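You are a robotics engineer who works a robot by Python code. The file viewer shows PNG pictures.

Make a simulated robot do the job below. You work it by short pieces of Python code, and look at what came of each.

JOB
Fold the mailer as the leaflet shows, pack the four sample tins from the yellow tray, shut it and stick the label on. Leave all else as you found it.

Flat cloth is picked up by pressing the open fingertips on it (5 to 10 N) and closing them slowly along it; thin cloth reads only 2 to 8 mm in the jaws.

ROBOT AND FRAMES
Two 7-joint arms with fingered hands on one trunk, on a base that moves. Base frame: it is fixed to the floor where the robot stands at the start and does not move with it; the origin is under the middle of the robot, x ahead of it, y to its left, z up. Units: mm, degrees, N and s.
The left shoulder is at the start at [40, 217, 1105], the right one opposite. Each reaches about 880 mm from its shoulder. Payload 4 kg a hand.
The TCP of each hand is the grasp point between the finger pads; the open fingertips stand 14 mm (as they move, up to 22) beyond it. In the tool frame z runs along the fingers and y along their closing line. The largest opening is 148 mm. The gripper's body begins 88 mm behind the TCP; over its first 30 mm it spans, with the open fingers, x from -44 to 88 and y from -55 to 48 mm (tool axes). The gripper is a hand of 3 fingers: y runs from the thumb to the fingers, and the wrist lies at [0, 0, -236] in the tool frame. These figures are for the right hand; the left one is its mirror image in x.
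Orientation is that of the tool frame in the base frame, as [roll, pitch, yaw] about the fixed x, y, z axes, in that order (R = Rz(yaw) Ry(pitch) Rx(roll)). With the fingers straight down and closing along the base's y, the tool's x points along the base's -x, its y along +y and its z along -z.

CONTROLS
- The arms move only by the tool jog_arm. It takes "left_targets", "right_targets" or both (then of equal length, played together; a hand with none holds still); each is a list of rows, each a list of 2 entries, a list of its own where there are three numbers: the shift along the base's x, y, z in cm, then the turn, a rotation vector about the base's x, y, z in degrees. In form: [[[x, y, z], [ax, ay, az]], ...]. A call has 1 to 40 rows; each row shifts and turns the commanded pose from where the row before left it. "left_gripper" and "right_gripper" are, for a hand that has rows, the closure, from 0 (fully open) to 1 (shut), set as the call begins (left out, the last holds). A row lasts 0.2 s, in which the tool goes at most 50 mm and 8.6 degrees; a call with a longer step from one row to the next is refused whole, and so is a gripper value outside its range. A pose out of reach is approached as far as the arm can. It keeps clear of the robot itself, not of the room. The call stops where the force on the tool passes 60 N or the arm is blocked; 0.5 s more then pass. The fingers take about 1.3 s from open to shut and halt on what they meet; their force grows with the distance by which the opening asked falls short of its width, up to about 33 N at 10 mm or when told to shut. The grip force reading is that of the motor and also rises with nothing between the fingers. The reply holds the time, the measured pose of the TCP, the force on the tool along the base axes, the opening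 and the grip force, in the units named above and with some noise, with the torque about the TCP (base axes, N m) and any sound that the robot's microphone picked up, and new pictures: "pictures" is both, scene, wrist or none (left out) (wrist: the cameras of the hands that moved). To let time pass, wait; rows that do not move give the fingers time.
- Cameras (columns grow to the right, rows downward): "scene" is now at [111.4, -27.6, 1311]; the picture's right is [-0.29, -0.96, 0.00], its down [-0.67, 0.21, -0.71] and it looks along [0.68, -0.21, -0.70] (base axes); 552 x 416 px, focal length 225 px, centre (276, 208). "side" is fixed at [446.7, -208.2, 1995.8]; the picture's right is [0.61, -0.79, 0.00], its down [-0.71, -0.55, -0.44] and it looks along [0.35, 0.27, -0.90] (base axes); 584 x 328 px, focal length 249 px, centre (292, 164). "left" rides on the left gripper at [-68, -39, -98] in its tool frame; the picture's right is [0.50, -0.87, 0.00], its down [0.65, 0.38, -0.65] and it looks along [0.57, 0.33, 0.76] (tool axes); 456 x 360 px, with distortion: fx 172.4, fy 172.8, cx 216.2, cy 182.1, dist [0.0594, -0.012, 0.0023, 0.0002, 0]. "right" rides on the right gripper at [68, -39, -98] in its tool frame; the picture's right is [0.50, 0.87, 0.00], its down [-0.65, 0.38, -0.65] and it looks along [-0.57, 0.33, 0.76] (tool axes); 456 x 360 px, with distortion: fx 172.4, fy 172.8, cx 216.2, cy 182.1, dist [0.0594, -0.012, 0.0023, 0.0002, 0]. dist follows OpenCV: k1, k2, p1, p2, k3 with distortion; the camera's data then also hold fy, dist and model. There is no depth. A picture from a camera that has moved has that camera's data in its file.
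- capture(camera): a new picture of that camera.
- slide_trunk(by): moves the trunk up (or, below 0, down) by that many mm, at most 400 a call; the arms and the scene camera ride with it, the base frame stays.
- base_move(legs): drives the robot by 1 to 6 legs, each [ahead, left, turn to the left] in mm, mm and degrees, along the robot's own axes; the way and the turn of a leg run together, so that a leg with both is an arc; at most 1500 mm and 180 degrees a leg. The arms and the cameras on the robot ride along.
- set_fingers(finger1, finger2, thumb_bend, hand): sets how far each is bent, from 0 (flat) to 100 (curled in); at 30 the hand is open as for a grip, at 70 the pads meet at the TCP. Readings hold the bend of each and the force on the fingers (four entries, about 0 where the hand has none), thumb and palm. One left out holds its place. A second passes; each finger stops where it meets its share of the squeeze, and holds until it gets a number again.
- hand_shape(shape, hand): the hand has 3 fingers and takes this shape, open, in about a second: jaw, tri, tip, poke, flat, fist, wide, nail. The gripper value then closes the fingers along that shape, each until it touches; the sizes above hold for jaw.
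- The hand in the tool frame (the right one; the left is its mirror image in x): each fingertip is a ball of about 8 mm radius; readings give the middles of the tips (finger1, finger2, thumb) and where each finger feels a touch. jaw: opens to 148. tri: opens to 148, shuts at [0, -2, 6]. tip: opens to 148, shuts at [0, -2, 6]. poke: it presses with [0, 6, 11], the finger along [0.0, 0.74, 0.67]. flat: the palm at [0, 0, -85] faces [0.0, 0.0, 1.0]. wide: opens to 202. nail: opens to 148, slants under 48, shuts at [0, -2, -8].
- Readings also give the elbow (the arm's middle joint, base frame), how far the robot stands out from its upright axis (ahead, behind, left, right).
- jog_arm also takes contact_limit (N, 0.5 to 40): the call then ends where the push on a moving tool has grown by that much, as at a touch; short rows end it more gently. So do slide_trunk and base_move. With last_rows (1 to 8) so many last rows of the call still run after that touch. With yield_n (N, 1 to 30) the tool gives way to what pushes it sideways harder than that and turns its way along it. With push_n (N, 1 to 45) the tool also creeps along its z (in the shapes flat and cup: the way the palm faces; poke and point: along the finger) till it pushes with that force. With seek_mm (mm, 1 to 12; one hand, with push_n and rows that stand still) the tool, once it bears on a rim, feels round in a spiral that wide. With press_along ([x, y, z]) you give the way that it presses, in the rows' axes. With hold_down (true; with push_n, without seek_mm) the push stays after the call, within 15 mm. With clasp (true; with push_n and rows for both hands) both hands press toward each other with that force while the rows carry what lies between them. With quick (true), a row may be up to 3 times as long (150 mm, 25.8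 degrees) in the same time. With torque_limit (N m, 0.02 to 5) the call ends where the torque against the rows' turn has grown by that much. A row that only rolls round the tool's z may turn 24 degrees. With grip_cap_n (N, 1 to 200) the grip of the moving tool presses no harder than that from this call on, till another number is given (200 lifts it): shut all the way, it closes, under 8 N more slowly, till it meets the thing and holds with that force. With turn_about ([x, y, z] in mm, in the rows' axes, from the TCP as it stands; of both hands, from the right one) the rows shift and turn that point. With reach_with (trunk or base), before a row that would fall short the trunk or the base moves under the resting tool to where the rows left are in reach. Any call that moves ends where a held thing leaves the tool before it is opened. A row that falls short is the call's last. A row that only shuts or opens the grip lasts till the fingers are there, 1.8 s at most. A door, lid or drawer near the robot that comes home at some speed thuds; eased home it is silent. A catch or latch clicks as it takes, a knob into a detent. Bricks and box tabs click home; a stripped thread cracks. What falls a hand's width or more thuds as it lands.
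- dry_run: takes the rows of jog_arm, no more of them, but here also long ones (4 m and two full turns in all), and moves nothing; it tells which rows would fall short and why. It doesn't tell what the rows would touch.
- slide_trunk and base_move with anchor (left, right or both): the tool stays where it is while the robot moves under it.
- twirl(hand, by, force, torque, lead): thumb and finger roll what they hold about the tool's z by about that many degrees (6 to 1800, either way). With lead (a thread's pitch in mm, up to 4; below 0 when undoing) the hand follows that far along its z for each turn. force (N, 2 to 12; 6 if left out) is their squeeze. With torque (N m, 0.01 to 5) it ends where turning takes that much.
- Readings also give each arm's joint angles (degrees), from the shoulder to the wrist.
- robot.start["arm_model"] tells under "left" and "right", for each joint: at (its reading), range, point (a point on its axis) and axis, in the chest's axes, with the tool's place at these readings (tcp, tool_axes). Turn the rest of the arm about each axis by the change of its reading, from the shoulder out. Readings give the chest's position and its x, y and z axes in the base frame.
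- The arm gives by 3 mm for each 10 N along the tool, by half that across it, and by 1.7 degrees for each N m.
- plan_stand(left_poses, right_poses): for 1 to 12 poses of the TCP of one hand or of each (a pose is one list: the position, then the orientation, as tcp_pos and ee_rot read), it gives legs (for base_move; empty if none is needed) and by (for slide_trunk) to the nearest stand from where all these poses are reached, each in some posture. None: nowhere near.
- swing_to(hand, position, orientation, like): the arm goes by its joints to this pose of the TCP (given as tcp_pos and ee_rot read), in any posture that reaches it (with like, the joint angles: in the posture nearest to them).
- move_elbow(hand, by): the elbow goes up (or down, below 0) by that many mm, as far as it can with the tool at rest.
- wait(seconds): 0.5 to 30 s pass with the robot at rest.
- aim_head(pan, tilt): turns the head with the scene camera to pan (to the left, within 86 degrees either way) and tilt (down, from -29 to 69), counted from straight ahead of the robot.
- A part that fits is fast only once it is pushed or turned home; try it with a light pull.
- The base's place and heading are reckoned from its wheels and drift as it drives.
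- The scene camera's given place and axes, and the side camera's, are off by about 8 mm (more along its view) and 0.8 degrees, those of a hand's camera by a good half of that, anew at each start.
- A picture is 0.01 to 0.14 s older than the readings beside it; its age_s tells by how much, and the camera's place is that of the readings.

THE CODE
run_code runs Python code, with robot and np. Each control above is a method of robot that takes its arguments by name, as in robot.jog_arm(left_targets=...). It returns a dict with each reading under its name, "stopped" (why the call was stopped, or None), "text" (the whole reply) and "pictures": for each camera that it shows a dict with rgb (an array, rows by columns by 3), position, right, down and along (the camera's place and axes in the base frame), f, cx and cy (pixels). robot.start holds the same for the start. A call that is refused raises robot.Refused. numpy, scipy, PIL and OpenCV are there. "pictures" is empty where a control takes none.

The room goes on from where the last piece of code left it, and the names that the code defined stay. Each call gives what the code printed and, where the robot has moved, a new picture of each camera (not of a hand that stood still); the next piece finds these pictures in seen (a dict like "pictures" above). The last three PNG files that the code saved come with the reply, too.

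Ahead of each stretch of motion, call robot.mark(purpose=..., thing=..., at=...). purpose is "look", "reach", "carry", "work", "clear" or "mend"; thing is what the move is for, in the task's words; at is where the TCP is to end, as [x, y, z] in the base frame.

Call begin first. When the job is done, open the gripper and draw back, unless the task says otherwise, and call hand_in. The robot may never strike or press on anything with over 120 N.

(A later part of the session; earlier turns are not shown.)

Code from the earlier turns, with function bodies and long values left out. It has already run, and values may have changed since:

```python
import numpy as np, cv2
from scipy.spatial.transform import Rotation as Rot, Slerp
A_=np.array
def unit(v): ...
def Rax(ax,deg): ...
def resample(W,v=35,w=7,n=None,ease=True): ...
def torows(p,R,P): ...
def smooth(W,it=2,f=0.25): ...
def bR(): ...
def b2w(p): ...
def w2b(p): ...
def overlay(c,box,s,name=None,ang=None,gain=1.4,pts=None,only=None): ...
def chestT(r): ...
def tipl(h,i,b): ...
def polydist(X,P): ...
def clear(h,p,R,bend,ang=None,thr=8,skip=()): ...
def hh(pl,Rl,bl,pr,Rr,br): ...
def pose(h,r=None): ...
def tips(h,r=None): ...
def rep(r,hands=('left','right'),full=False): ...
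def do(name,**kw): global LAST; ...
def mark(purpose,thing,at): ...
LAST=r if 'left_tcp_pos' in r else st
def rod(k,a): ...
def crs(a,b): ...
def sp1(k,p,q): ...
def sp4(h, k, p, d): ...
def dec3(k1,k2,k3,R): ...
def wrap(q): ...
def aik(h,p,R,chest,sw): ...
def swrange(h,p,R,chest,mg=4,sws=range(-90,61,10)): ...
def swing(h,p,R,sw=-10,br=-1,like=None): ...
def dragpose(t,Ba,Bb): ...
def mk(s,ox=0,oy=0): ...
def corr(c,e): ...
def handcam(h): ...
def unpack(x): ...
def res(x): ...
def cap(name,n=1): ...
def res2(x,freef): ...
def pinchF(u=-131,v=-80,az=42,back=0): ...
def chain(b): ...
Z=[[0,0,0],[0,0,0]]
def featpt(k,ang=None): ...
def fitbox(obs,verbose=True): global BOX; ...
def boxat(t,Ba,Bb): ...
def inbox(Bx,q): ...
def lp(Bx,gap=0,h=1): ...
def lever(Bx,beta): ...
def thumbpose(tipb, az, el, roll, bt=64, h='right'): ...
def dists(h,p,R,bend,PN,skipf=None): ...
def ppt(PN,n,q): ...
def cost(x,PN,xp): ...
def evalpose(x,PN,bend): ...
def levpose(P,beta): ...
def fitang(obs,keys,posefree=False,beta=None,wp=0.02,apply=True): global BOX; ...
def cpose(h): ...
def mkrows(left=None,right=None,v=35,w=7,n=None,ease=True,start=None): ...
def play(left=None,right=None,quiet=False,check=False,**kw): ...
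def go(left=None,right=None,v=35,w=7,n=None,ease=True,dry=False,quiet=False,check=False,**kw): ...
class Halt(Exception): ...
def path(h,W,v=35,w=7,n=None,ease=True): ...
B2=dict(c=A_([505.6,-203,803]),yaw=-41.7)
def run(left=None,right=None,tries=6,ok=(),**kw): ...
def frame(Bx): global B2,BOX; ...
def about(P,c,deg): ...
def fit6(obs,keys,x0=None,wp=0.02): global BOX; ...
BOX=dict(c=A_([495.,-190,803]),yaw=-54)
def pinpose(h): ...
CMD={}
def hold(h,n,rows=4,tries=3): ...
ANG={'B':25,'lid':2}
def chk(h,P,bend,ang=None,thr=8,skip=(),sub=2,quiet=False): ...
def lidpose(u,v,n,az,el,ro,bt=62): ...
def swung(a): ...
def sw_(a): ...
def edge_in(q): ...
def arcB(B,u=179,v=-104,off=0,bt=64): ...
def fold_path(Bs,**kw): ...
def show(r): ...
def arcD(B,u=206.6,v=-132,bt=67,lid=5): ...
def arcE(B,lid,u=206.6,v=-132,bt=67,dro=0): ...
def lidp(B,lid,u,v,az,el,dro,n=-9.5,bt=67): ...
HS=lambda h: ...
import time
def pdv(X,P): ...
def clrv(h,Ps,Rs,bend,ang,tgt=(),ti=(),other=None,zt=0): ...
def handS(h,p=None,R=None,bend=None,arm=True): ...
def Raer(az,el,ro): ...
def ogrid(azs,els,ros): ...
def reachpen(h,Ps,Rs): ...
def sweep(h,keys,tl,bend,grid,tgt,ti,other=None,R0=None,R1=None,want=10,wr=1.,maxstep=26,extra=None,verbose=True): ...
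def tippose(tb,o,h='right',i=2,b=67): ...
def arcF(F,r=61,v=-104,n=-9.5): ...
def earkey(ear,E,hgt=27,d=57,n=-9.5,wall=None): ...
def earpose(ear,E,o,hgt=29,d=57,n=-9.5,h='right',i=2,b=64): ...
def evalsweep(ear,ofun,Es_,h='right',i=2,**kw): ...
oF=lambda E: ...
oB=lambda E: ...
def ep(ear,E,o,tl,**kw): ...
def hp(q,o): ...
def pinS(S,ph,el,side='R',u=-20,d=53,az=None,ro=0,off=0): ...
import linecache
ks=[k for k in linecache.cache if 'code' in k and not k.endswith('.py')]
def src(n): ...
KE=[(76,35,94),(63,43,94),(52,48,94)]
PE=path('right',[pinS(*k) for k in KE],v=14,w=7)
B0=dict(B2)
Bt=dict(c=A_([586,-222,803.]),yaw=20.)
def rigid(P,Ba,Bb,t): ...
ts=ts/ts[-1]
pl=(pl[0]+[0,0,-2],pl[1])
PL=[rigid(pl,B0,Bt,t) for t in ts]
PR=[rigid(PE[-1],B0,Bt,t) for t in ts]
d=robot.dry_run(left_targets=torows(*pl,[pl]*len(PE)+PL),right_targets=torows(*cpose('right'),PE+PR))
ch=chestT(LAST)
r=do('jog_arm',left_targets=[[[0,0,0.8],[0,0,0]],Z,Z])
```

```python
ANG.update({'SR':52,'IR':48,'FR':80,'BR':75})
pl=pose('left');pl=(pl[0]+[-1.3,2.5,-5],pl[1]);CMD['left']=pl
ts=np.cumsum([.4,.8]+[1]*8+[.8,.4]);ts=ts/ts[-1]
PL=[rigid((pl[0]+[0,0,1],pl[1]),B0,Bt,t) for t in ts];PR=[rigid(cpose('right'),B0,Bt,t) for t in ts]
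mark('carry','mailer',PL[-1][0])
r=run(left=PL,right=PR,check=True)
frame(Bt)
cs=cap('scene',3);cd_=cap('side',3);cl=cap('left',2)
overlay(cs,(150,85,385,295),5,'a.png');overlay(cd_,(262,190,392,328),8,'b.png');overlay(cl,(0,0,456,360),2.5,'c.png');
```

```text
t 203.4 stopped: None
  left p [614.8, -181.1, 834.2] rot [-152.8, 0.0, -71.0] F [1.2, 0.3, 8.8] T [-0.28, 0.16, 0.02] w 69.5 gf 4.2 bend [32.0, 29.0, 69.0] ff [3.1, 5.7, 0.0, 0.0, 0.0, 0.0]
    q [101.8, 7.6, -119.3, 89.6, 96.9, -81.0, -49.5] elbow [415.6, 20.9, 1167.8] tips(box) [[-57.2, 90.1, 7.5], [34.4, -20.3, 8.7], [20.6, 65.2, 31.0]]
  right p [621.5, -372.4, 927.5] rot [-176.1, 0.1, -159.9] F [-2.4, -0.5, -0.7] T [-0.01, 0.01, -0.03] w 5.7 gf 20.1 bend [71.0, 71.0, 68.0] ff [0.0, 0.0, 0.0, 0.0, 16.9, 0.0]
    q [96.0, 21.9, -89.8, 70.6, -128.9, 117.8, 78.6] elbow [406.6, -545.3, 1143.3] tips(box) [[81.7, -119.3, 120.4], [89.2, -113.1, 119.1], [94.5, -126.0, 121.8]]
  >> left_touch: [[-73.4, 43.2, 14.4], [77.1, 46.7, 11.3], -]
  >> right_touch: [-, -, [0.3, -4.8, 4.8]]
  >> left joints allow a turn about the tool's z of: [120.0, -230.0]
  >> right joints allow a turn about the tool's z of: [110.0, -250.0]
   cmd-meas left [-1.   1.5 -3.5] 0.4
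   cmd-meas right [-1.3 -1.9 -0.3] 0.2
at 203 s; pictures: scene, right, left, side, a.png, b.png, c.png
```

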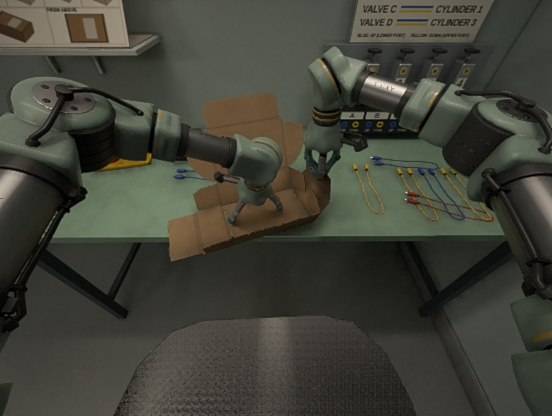

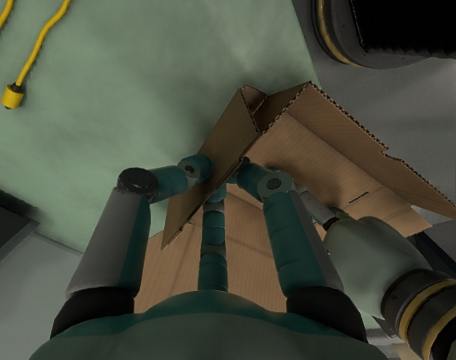

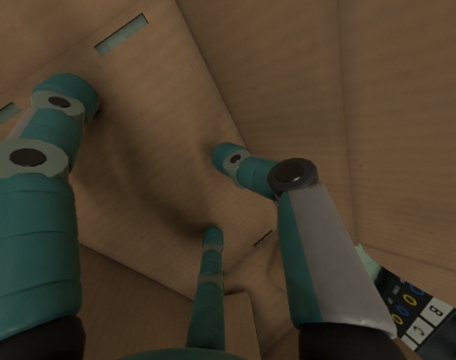

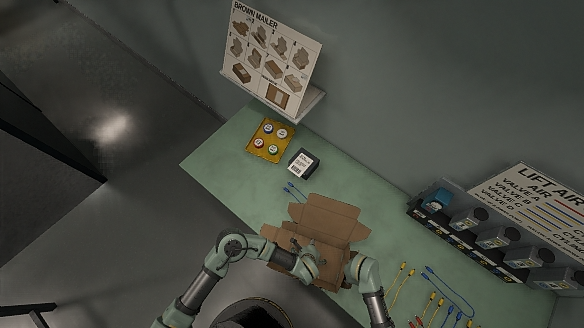

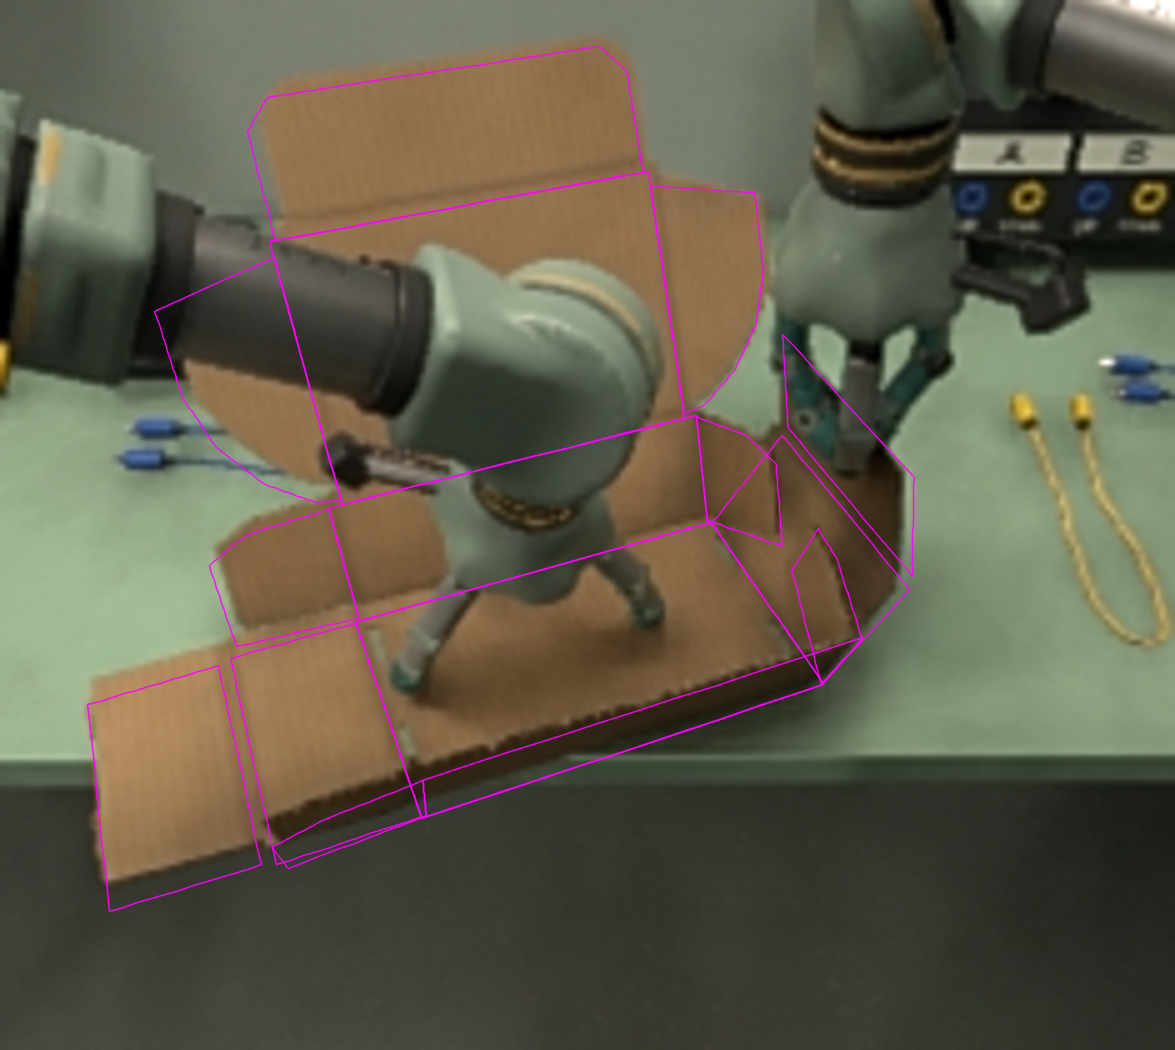

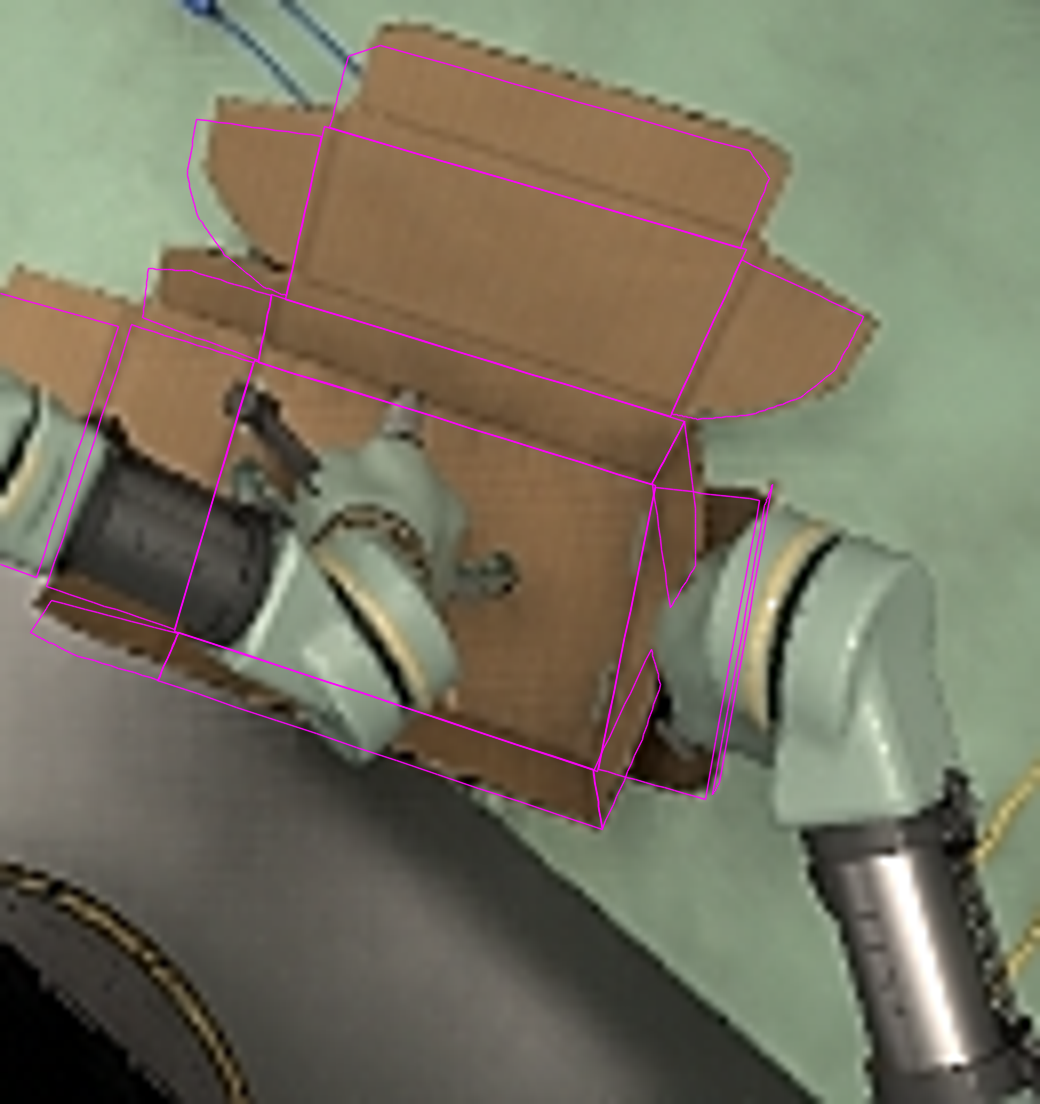

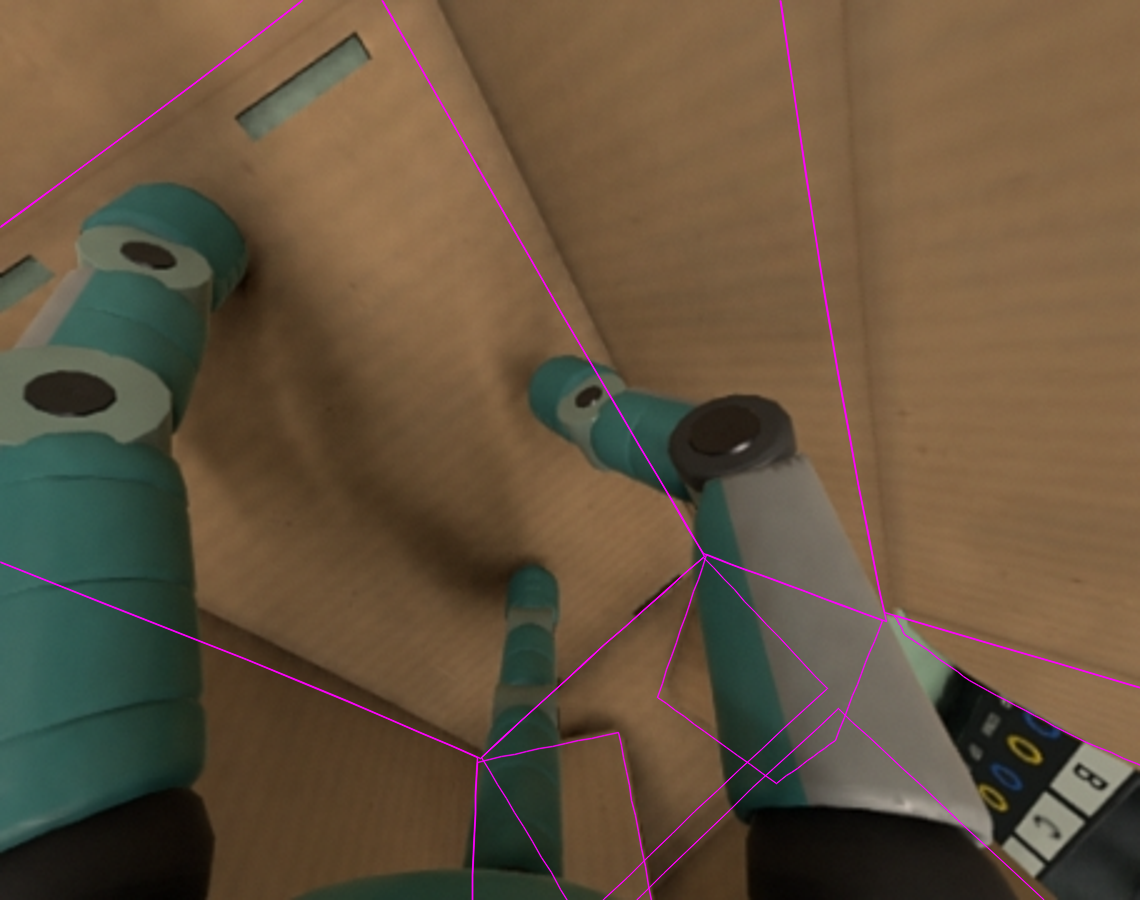

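```python
ms=mk(5,150,85);md=mk(8,262,190);mh=mk(2.5)
obs=[(cs,ms,{'I_FL':(105,883),'I_BL':(92,679),'T_L':(281,79),'T_R':(608,37),'Df_R':(762,189),'Es_BL':(238,628)}),
     (cd_,md,{'I_BL':(14,266),'Df_L':(218,98),'Df_R':(880,324),'T_L':(396,24),'T_R':(775,143),'E_BL':(163,247),'Es_BL':(160,303)}),
     (cl,mh,{'So_BL':(364,45),'Si_BL':(244,129),'Si_FL':(42,266)})]
x=fitang(obs,['B','lid','BL','DR','DL','SL'],posefree=True);frame(BOX);print(BOX)
cr=cap('right',2)
overlay(cs,(150,85,385,295),5,'a.png');overlay(cr,(0,0,456,360),2.5,'b.png');overlay(cl,(0,0,456,360),2.5,'c.png');print(w2b(tips('left')),w2b(tips('right')))
```

```text
{'B': 66.4, 'lid': -0.7, 'BL': -0.6, 'DR': 4.3, 'DL': -0.3, 'SL': 0.9} dpose [ 9.  -0.3 -1.7  0. ] rms 0.65
{'c': array([ 595. , -222.3,  803. ]), 'yaw': np.float64(18.32760534465325)}
[[  1.7 102.2   7.5]
 [  0.5 -41.3   8.7]
 [ 45.1  32.9  31. ]] [[ -27.2 -147.5  120.4]
 [ -17.5 -147.6  119.1]
 [ -21.7 -160.9  121.8]]
at 203 s; pictures: a.png, b.png, c.png
```

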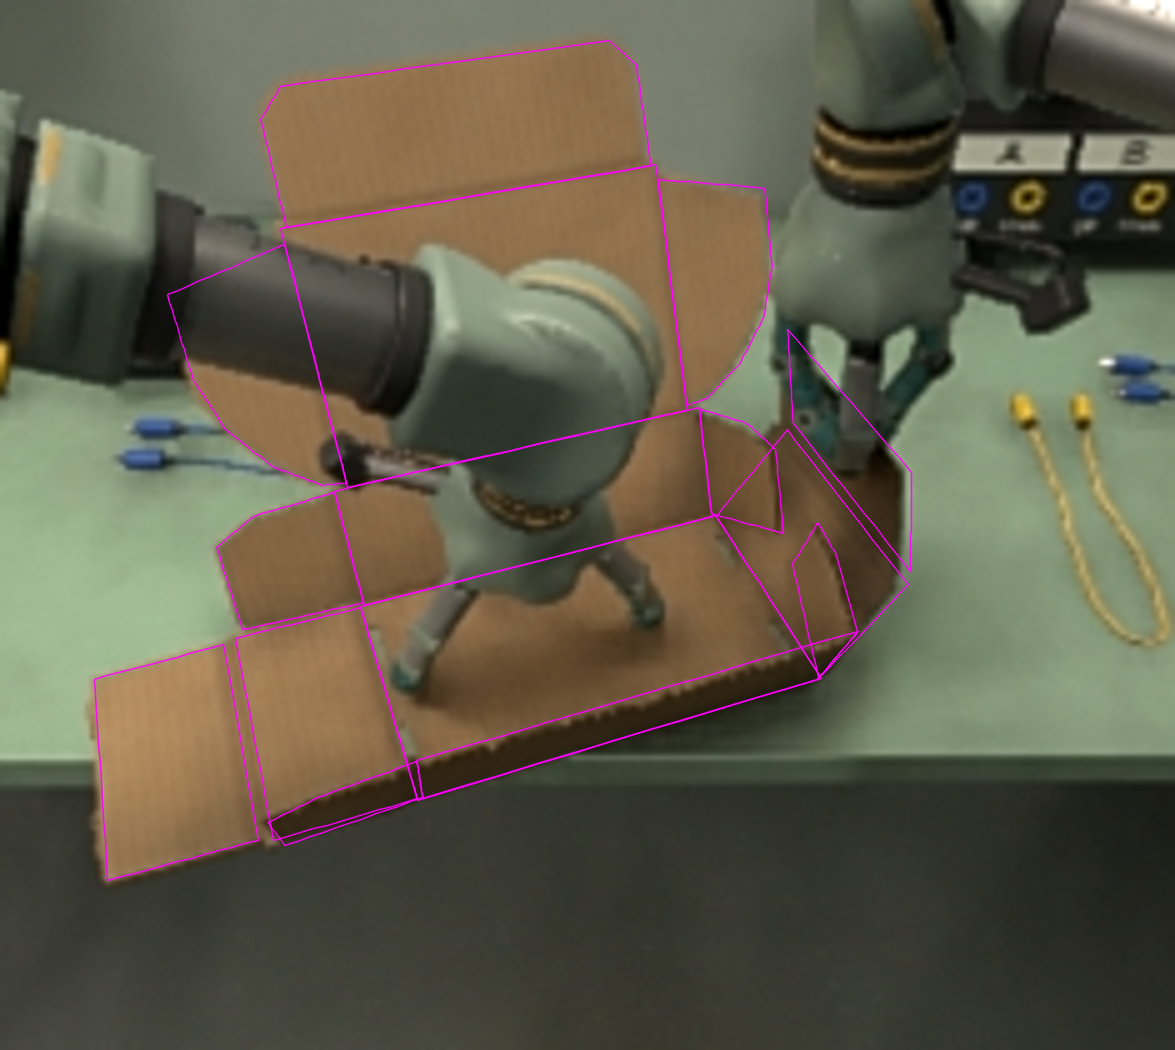

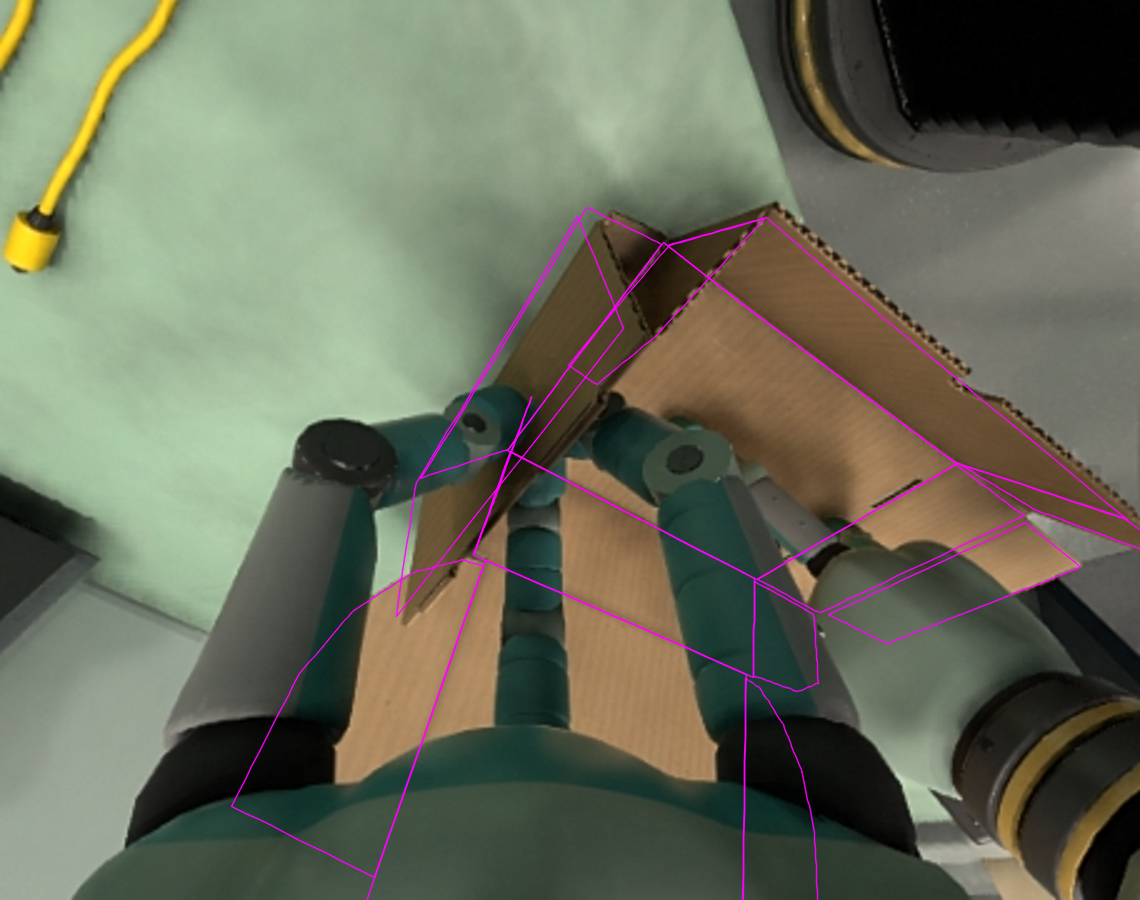

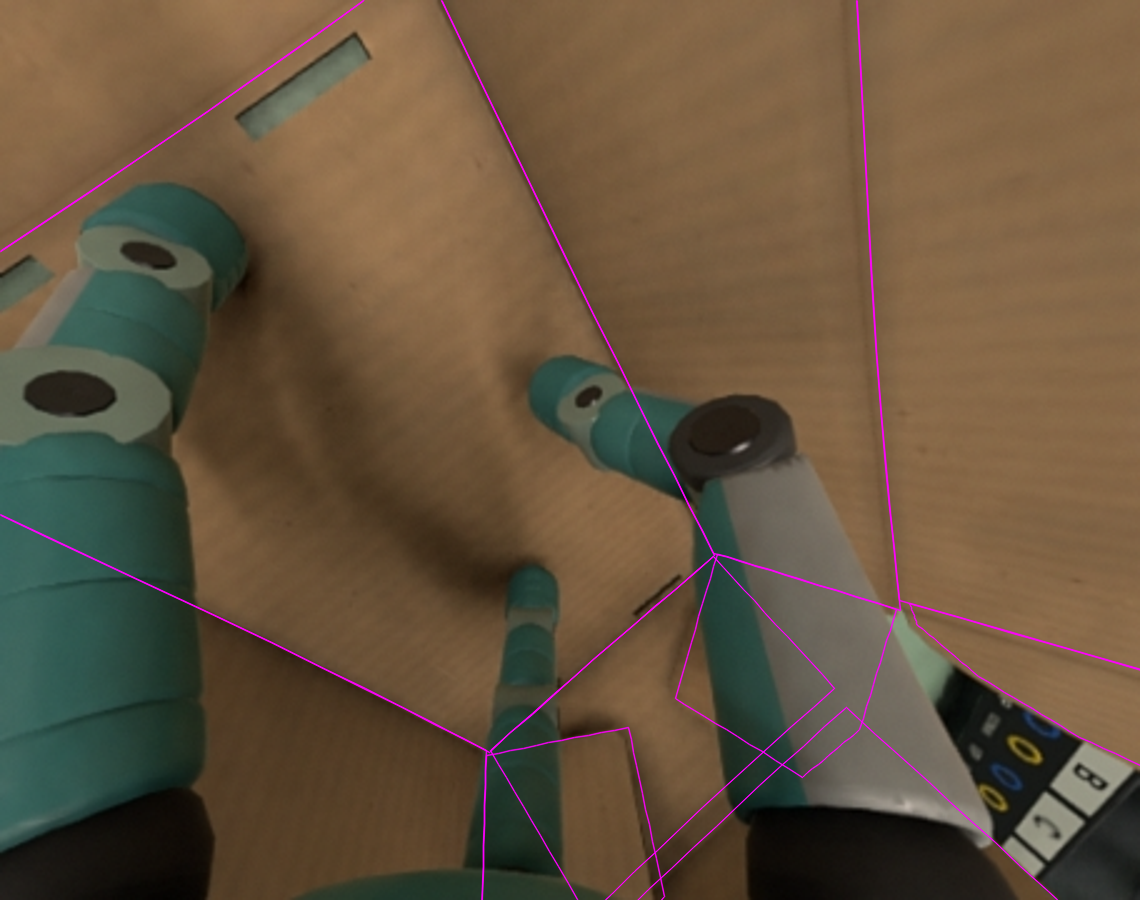

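```python
ANG.update({'SR':54,'IR':45,'FL':-3})
def edge_in(q): p=b2w([*q,0]);return p[0]-(518.5+0.033*p[1])
print([round(edge_in(q)) for q in ([0,0],[-20,255],[-76,119],[0,116],[0,-116])])
RS=lambda h,v0=-30:hp([0,v0,8+6+h],[90,90,0])   # tips z=12 in tool at closure .3
ch=chestT(LAST)
print(swrange('right',*RS(0),ch))
print(clear('right',*RS(0),(42,42,42),thr=25))
p,R=RS(0);OT=handS('right',p,R,(42,42,42),arm=False)
oFL=lambda E:[np.interp(E,[0,60],[-83,-90]),14,-28]
oBL=lambda E:[np.interp(E,[0,100],[-103,-98]),np.interp(E,[0,60],[19,15]),-33]
Es=[0,20,40,60,80,100,120,135,148]
for bend in ((30,30,69),(24,30,64)):
    evalsweep('FL',oFL,Es,h='left',hgt=29)
    ANG['FL']=78;evalsweep('BL',oBL,Es,h='left',hgt=30);ANG['FL']=-3
for ear,o in (('FL',oFL),('BL',oBL)):
    for E in (0,90,148): print(ear,E,swrange('left',*earpose(ear,E,o(E),h='left'),ch))
print(LAST['left_fingertips'],LAST['left_shape'],tipl('left',2,69),tipl('left',2,64))
```

```text
[84, -23, -29, 44, 124]
+ ...6555########3  - ...6###########3 [95, 7, -110, 66, -103, 89, 101] [86, 9, -91, 66, 120, -105, -19]
{'base:f0.2': 4.7, 'base:tip0': -1.1, 'base:f1.2': 4.7, 'base:tip1': -1.1, 'base:f2.2': 4.7, 'base:tip2': -1.1, 'F:f0.2': 18.5, 'F:tip0': 16.7, 'B:f1.2': 18.6, 'B:tip1': 16.7, 'SR:tip2': 23.6, 'table:f0.2': 7.4, 'table:tip0': 1.6, 'table:f1.2': 7.4, 'table:tip1': 1.6, 'table:f2.2': 7.4, 'table:tip2': 1.6}
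0 11 f2.2 | 20 13 f2.2 | 40 10 f2.1 | 60 15 f2.2 | 80 15 f2.2 | 100 14 f2.2 | 120 13 f2.2 | 135 11 f2.2 | 148 7 f2.1 | 
0 5 f2.1 | 20 8 f2.1 | 40 12 f2.2 | 60 14 f2.2 | 80 14 tip1 | 100 5 f1.1 | 120 2 f1.1 | 135 0 f1.0 | 148 2 f1.0 | 
0 11 f2.2 | 20 12 f2.2 | 40 14 f2.2 | 60 14 f2.2 | 80 15 f2.2 | 100 14 f2.2 | 120 13 f2.2 | 135 12 f2.2 | 148 9 f2.1 | 
0 9 f2.2 | 20 11 f2.2 | 40 13 f2.2 | 60 14 f2.2 | 80 11 f1.1 | 100 2 f1.1 | 120 -2 f1.0 | 135 -4 f1.0 | 148 -2 f1.0 | 
FL 0 + #############333  - ##########5##333 [6, 48, -17, 120, -95, 48, 147] [6, 48, -17, 120, 110, -48, -8]
FL 90 + ##############33  - ##########5###33 [37, 51, -47, 104, -72, 43, 135] [31, 46, -35, 104, 124, -52, -14]
FL 148 + ##############33  - ##########5###33 [42, 47, -55, 106, -79, 35, 147] [34, 42, -43, 106, 113, -45, -9]
BL 0 + ###############3  - #######5555####3 [62, 35, -60, 43, -72, 95, 90] [57, 31, -38, 43, 151, -104, -24]
BL 90 + ##############33  - ########555###33 [53, 44, -56, 76, -63, 66, 115] [43, 36, -33, 76, 139, -80, -15]
BL 148 + ##############33  - ########555###33 [58, 36, -61, 69, -61, 63, 114] [49, 30, -39, 69, 138, -76, -18]
[[-69.7, 36.8, 7.7], [73.8, 38.8, 5.4], [0.1, -11.8, 6.3]] fingers [  0.  -11.2   6.2] [  0.  -19.7   9.3]
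at 203 s; pictures: none, as the robot has not moved
```

```python
t0=time.time()
grid=ogrid(range(-120,-64,5),range(8,36,4),range(-60,31,7))
Es=[0,30,60,90,120,135,148]
for bend in ((30,30,69),(30,45,66),(45,55,66)):
    tl=tipl('left',2,bend[2])
    ANG['FL']=78
    keys=[(b2w(t),a) for t,a in [earkey('BL',E,hgt=30) for E in Es]]
    sweep('left',keys,tl,bend,grid,('BL',),(2,),OT,want=12)
    ANG['FL']=-3
    keys=[(b2w(t),a) for t,a in [earkey('FL',E,hgt=29) for E in Es]]
    sweep('left',keys,tl,bend,grid,('FL',),(2,),OT,want=12)
print(time.time()-t0)
print(clear('left',*earpose('BL',135,oBL(135),h='left',hgt=30,b=69),(30,30,69),{**ANG,'BL':135,'FL':78},thr=10))
```

```text
(30, 30, 69) cost 16 [-100, 20, -39]:7(f2.2) [-100, 16, -39]:11(f2.2) [-100, 16, -39]:14(f2.2) [-100, 16, -39]:13(f1.2) [-100, 12, -46]:13(f1.1) [-100, 12, -46]:13(f2.2) [-100, 12, -46]:12(f2.2)
(30, 30, 69) cost 3 [-80, 24, 3]:10(f2.2) [-80, 24, 3]:12(f2.1) [-80, 24, 3]:12(tip0) [-80, 24, 3]:14(tip0) [-80, 24, 3]:13(tip0) [-80, 24, 3]:12(tip0) [-80, 24, 3]:11(f2.2)
(30, 45, 66) cost 23 [-90, 24, -4]:8(f2.2) [-85, 20, -4]:11(tip1) [-80, 16, 3]:10(tip1) [-80, 20, 10]:9(f0.2) [-80, 20, 10]:12(f1.2) [-80, 16, 10]:12(f0.0) [-80, 16, 10]:10(tip1)
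(30, 45, 66) cost 2 [-80, 20, 3]:10(f2.2) [-80, 20, 3]:12(f2.1) [-80, 20, 3]:14(f2.2) [-80, 20, 3]:15(f2.2) [-80, 20, 3]:13(f2.2) [-80, 20, 3]:12(f2.2) [-80, 20, 3]:11(f2.2)
(45, 55, 66) cost 206 [-100, 32, 10]:6(f1.2) [-115, 32, 24]:1(f1.2) [-120, 32, 24]:7(f1.2) [-120, 24, 24]:5(tip0) [-120, 32, 10]:8(f1.2) [-110, 32, 3]:7(f1.2) [-105, 32, 3]:6(f1.2)
(45, 55, 66) cost 3 [-100, 12, -39]:9(f2.2) [-100, 12, -39]:11(f2.1) [-100, 12, -39]:14(f2.2) [-100, 12, -39]:15(f2.2) [-100, 12, -39]:13(f2.2) [-100, 12, -39]:12(f2.2) [-100, 12, -39]:11(f2.2)
10.500294923782349
{'B:f1.1': 8.2, 'BL:f1.1': 8.5, 'BL:f2.2': 4.5, 'BL:tip2': 0.5, 'lid:f1.1': 9.9, 'DL:f1.0': 0.5, 'DL:f1.1': 5.8}
at 203 s; pictures: none, as the robot has not moved
```

```python
bend=(30,30,69);tlL=tipl('left',2,69)
oFL=lambda E:[np.interp(E,[0,60],[-85,-92]),np.interp(E,[0,60],[19,16]),-32]
oBL=lambda E:[-100,np.interp(E,[0,30,90,120],[21,17,15,12]),np.interp(E,[0,90,120],[-39,-41,-46])]
evalsweep('FL',oFL,[0,30,60,90,120,135,148],h='left',hgt=29)
def tp(q,o,tl): R=Raer(*o);return b2w(q)-R@tl,R
p,R=pose('left');CMD['left']=(p+[-1,1.5,-3.5],R)
L3=tp([-125,215,75],[-83,24,-34],tlL);L4=ep('FL',-3,oFL(0),tlL,hgt=29,n=-20)
rv=Rot.from_matrix(L3[1]@R.T).as_rotvec();print(np.degrees(np.linalg.norm(rv)),unit(rv))
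for sgn in (1,-1):
    rv2=rv if sgn==1 else rv-2*np.pi*unit(rv)
    Ri=lambda t:Rot.from_rotvec(rv2*t).as_matrix()@R
    W=[cpose('left'),(p+[0,0,45],R),(b2w([0,70,150]),Ri(.1)),(b2w([-50,170,175]),Ri(.4)),(b2w([-110,225,140]),Ri(.75)),L3,L4]
    PL=resample(smooth(W),35,8)
    print(len(PL),robot.dry_run(left_targets=torows(*cpose('left'),PL[:40]))['text'][:600])
    chk('left',PL[2:],bend,thr=12)
    for i in range(0,len(PL),4): print(i,swrange('left',*PL[i],ch))
```

```text
0 11 f2.2 | 30 13 f2.2 | 60 15 f2.2 | 90 15 f2.2 | 120 13 f2.2 | 135 12 f2.2 | 148 7 f2.1 | 
153.076095189752 [-0.6  0.4  0.7]
24 every row is in reach
left fingertips at the last pose, as now bent (base frame): [[416.0, -131.0, 894.0], [519.0, -59.0, 825.0], [436.0, -93.0, 821.0]]
  chk left 22 {'FL:tip2': (7.3, 19.5), 'FL:f2.2': (10.5, 20.0)}
0 + #666##555######3  - #666###########3 [92, 12, -101, 90, -146, 100, 70] [86, 13, -92, 90, 94, -110, -47]
4 + ......55########  - ......########## [118, 19, -117, 99, -105, 80, 89] [112, 21, -107, 99, 119, -90, -41]
8 + .....5########33  - .....#########33 [111, 39, -101, 108, -100, 86, 102] [102, 39, -89, 108, 129, -97, -21]
12 + ....#########333  - ....#########333 [89, 55, -75, 117, -100, 88, 121] [89, 55, -75, 117, 131, -88, -8]
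16 + ..##########3333  - ..##########3333 [52, 64, -42, 127, -98, 77, 143] [52, 64, -42, 127, 125, -77, 6]
20 + 5###########3333  - ############3333 [10, 55, -9, 132, -106, 67, 163] [10, 55, -9, 132, 111, -67, 20]
30 left hand would fall short: row 11, 12, 13, 14, 15, 16, 17, 18, 19, 20, 21, 22, 23, 24, 25, 26 (row 11: joint 4 at its end (1 is at the shoulder); short by 4.0 mm and 2.0 degrees; another posture of the arm reaches the last pose; with reach_with the robot looks for a place from which the rows are in reach)
left fingertips at the last pose, as now bent (base frame): [[416.0, -131.0, 893.0], [519.0, -59.0, 825.0], [436.0, -92.0, 820.0]]
  chk left 28 {'FL:tip2': (7.3, 25.5), 'FL:f2.2': (10.5, 26.0)}
0 + #666##555######3  - #666###########3 [92, 12, -101, 90, -146, 100, 70] [86, 13, -92, 90, 94, -110, -47]
4 + ........555#####  - ........######## [120, 9, -123, 113, -135, 88, 78] [114, 13, -115, 113, 98, -99, -49]
8 + #........#55555#  - #........####### [89, 25, -91, 136, 146, 159, -2] [114, 19, -118, 136, 87, -119, -49]
12 + 4444444444444444  - 4444444444444444 
16 + 4444444444444443  - 4444444444444443 
20 + 4444444454444333  - 4444444444444333 
24 + 4477744444543333  - 4444444444443333 
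28 + #############333  - #############333 [6, 49, -16, 126, -104, 54, 159] [6, 49, -16, 126, 105, -54, 8]
at 203 s; pictures: scene, side
```

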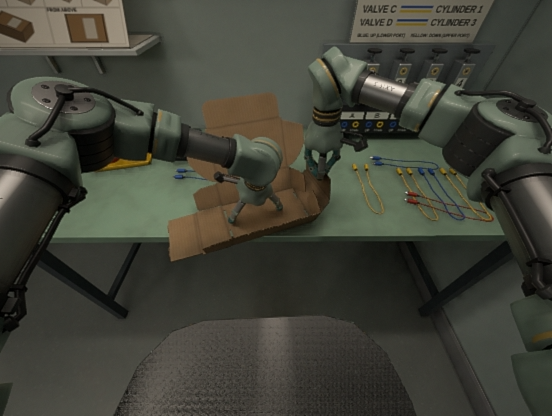

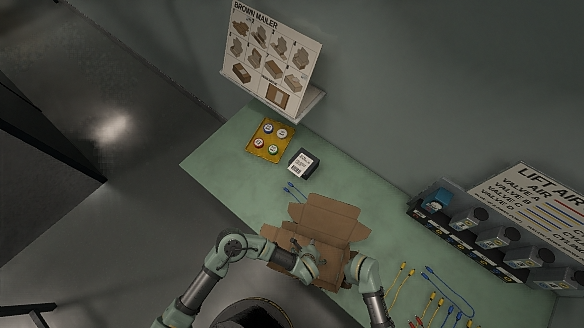

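```python
Ri=lambda t:Rot.from_rotvec(rv*t).as_matrix()@R
W=[cpose('left'),(p+[0,0,45],R),(b2w([0,70,150]),Ri(.1)),(b2w([-50,170,175]),Ri(.4)),(b2w([-110,225,140]),Ri(.75)),L3,L4]
PL=[cpose('left')]*3+resample(smooth(W),35,8);n=len(PL)
pr,Rr=cpose('right')
W=[(pr,Rr),(pr+[0,0,50],Rr),hp([-8,-110,182],[90,90,0]),hp([0,-30,172],[90,90,0]),RS(50)]
PR=[(pr,Rr)]*4+resample(smooth(W)+[RS(5)],30,7,n-4)
chk('right',PR[4:],(42,42,42),thr=10)
print([hh(*a,(30,30,69),*b_,(42,42,42))[0] for a,b_ in zip(PL,PR)])
ok=min(hh(*a,(30,30,69),*b_,(42,42,42))[0] for a,b_ in zip(PL,PR))>15
if ok:
    mark('reach','mailer base and left front ear',PR[-1][0])
    r=run(left=PL,right=PR,check=True,right_gripper=0.3,grip_cap_n=200)
    print(r['right_fingertips'],r['left_fingertips'])
    cs=cap('scene',3);cd_=cap('side',3);cl=cap('left',2)
    overlay(cs,(150,85,385,295),5,'a.png');overlay(cd_,(262,190,392,328),8,'b.png');overlay(cl,(0,0,456,360),2.5,'c.png');
```

```text
chk right 23 {'base:tip0': (3.9, 22.0), 'base:tip1': (3.9, 22.0), 'base:tip2': (3.9, 22.0), 'table:tip0': (6.6, 22.0), 'table:tip1': (6.6, 22.0), 'table:tip2': (6.6, 22.0), 'base:f0.2': (9.7, 22.0), 'base:f1.2': (9.7, 22.0), 'base:f2.2': (9.7, 22.0)}
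[87, 87, 87, 84, 76, 82, 97, 113, 117, 117, 119, 121, 122, 124, 125, 129, 134, 145, 156, 168, 179, 188, 195, 194, 180, 161, 152]
t 206.4 stopped: stopped in row 6 (left hand): the held thing left the tool; the commanded pose is now the measured one
  left p [614.1, -180.6, 848.6] rot [-153.3, 0.2, -70.5] F [1.0, -1.2, 0.9] T [-0.01, 0.01, 0.03] w 70.1 gf 0.1 bend [31.0, 29.0, 69.0] ff [0.0, 0.1, 0.0, 0.0, 0.0, 0.1]
    q [103.3, 7.9, -118.3, 90.1, 99.2, -82.4, -49.7] elbow [414.2, 21.1, 1177.5] tips(box) [[-1.5, 100.8, 21.0], [-2.6, -38.1, 20.8], [44.6, 33.7, 45.3]]
  right p [623.3, -371.5, 927.1] rot [-176.2, 0.0, -159.9] F [-0.3, 0.0, -0.9] T [-0.03, 0.02, 0.0] w 102.8 gf 0.0 bend [42.0, 42.0, 43.0] ff [0.0, 0.0, 0.0, 0.1, 0.0, 0.0]
    q [96.0, 21.9, -89.9, 70.5, -128.8, 117.6, 78.7] elbow [407.0, -543.6, 1142.9] tips(box) [[-72.0, -123.1, 115.8], [30.8, -119.8, 116.6], [-18.2, -210.1, 121.8]]
  >> left joints allow a turn about the tool's z of: [120.0, -230.0]
  >> right joints allow a turn about the tool's z of: [110.0, -250.0]
  >> stopped in row 6 (left hand): the held thing left the tool; the commanded pose is now the measured one
t 212.9 stopped: None
  left p [439.7, -87.3, 833.1] rot [112.3, 29.9, 34.8] F [-0.3, -1.3, 0.1] T [0.0, -0.01, 0.01] w 70.1 gf 0.1 bend [31.0, 29.0, 69.0] ff [0.0, 0.0, 0.1, 0.0, 0.1, 0.0]
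    q [53.0, 68.2, -85.6, 123.0, 137.6, -9.0, -42.5] elbow [190.0, 324.8, 1010.3] tips(box) [[-139.2, 143.5, 92.6], [-22.1, 178.7, 26.9], [-110.9, 173.8, 18.5]]
  right p [602.6, -249.1, 828.9] rot [-179.7, 0.2, -161.7] F [0.3, -0.5, -0.1] T [0.0, 0.0, 0.0] w 102.8 gf 0.1 bend [42.0, 42.0, 43.0] ff [0.1, 0.0, 0.0, 0.0, 0.0, 0.0]
    q [84.9, 9.6, -87.7, 67.0, -130.5, 108.4, 94.2] elbow [421.5, -467.1, 1072.2] tips(box) [[-52.2, 1.6, 19.2], [50.6, 1.7, 20.3], [-1.2, -87.2, 20.0]]
  >> left joints allow a turn about the tool's z of: [170.0, -240.0]
  >> right joints allow a turn about the tool's z of: [90.0, -270.0]
   cmd-meas left [ 2.4 -0.1 -0.8] 0.3
   cmd-meas right [ 1.2  0.3 -0.9] 0.4
[[51.0, 29.5, 6.4], [-51.8, 29.6, 5.6], [0.0, -59.3, 6.2]] [[-67.8, 39.1, 8.1], [71.0, 42.6, 6.1], [0.1, -11.8, 6.3]]
at 213 s; pictures: scene, right, left, side, a.png, b.png, c.png
```

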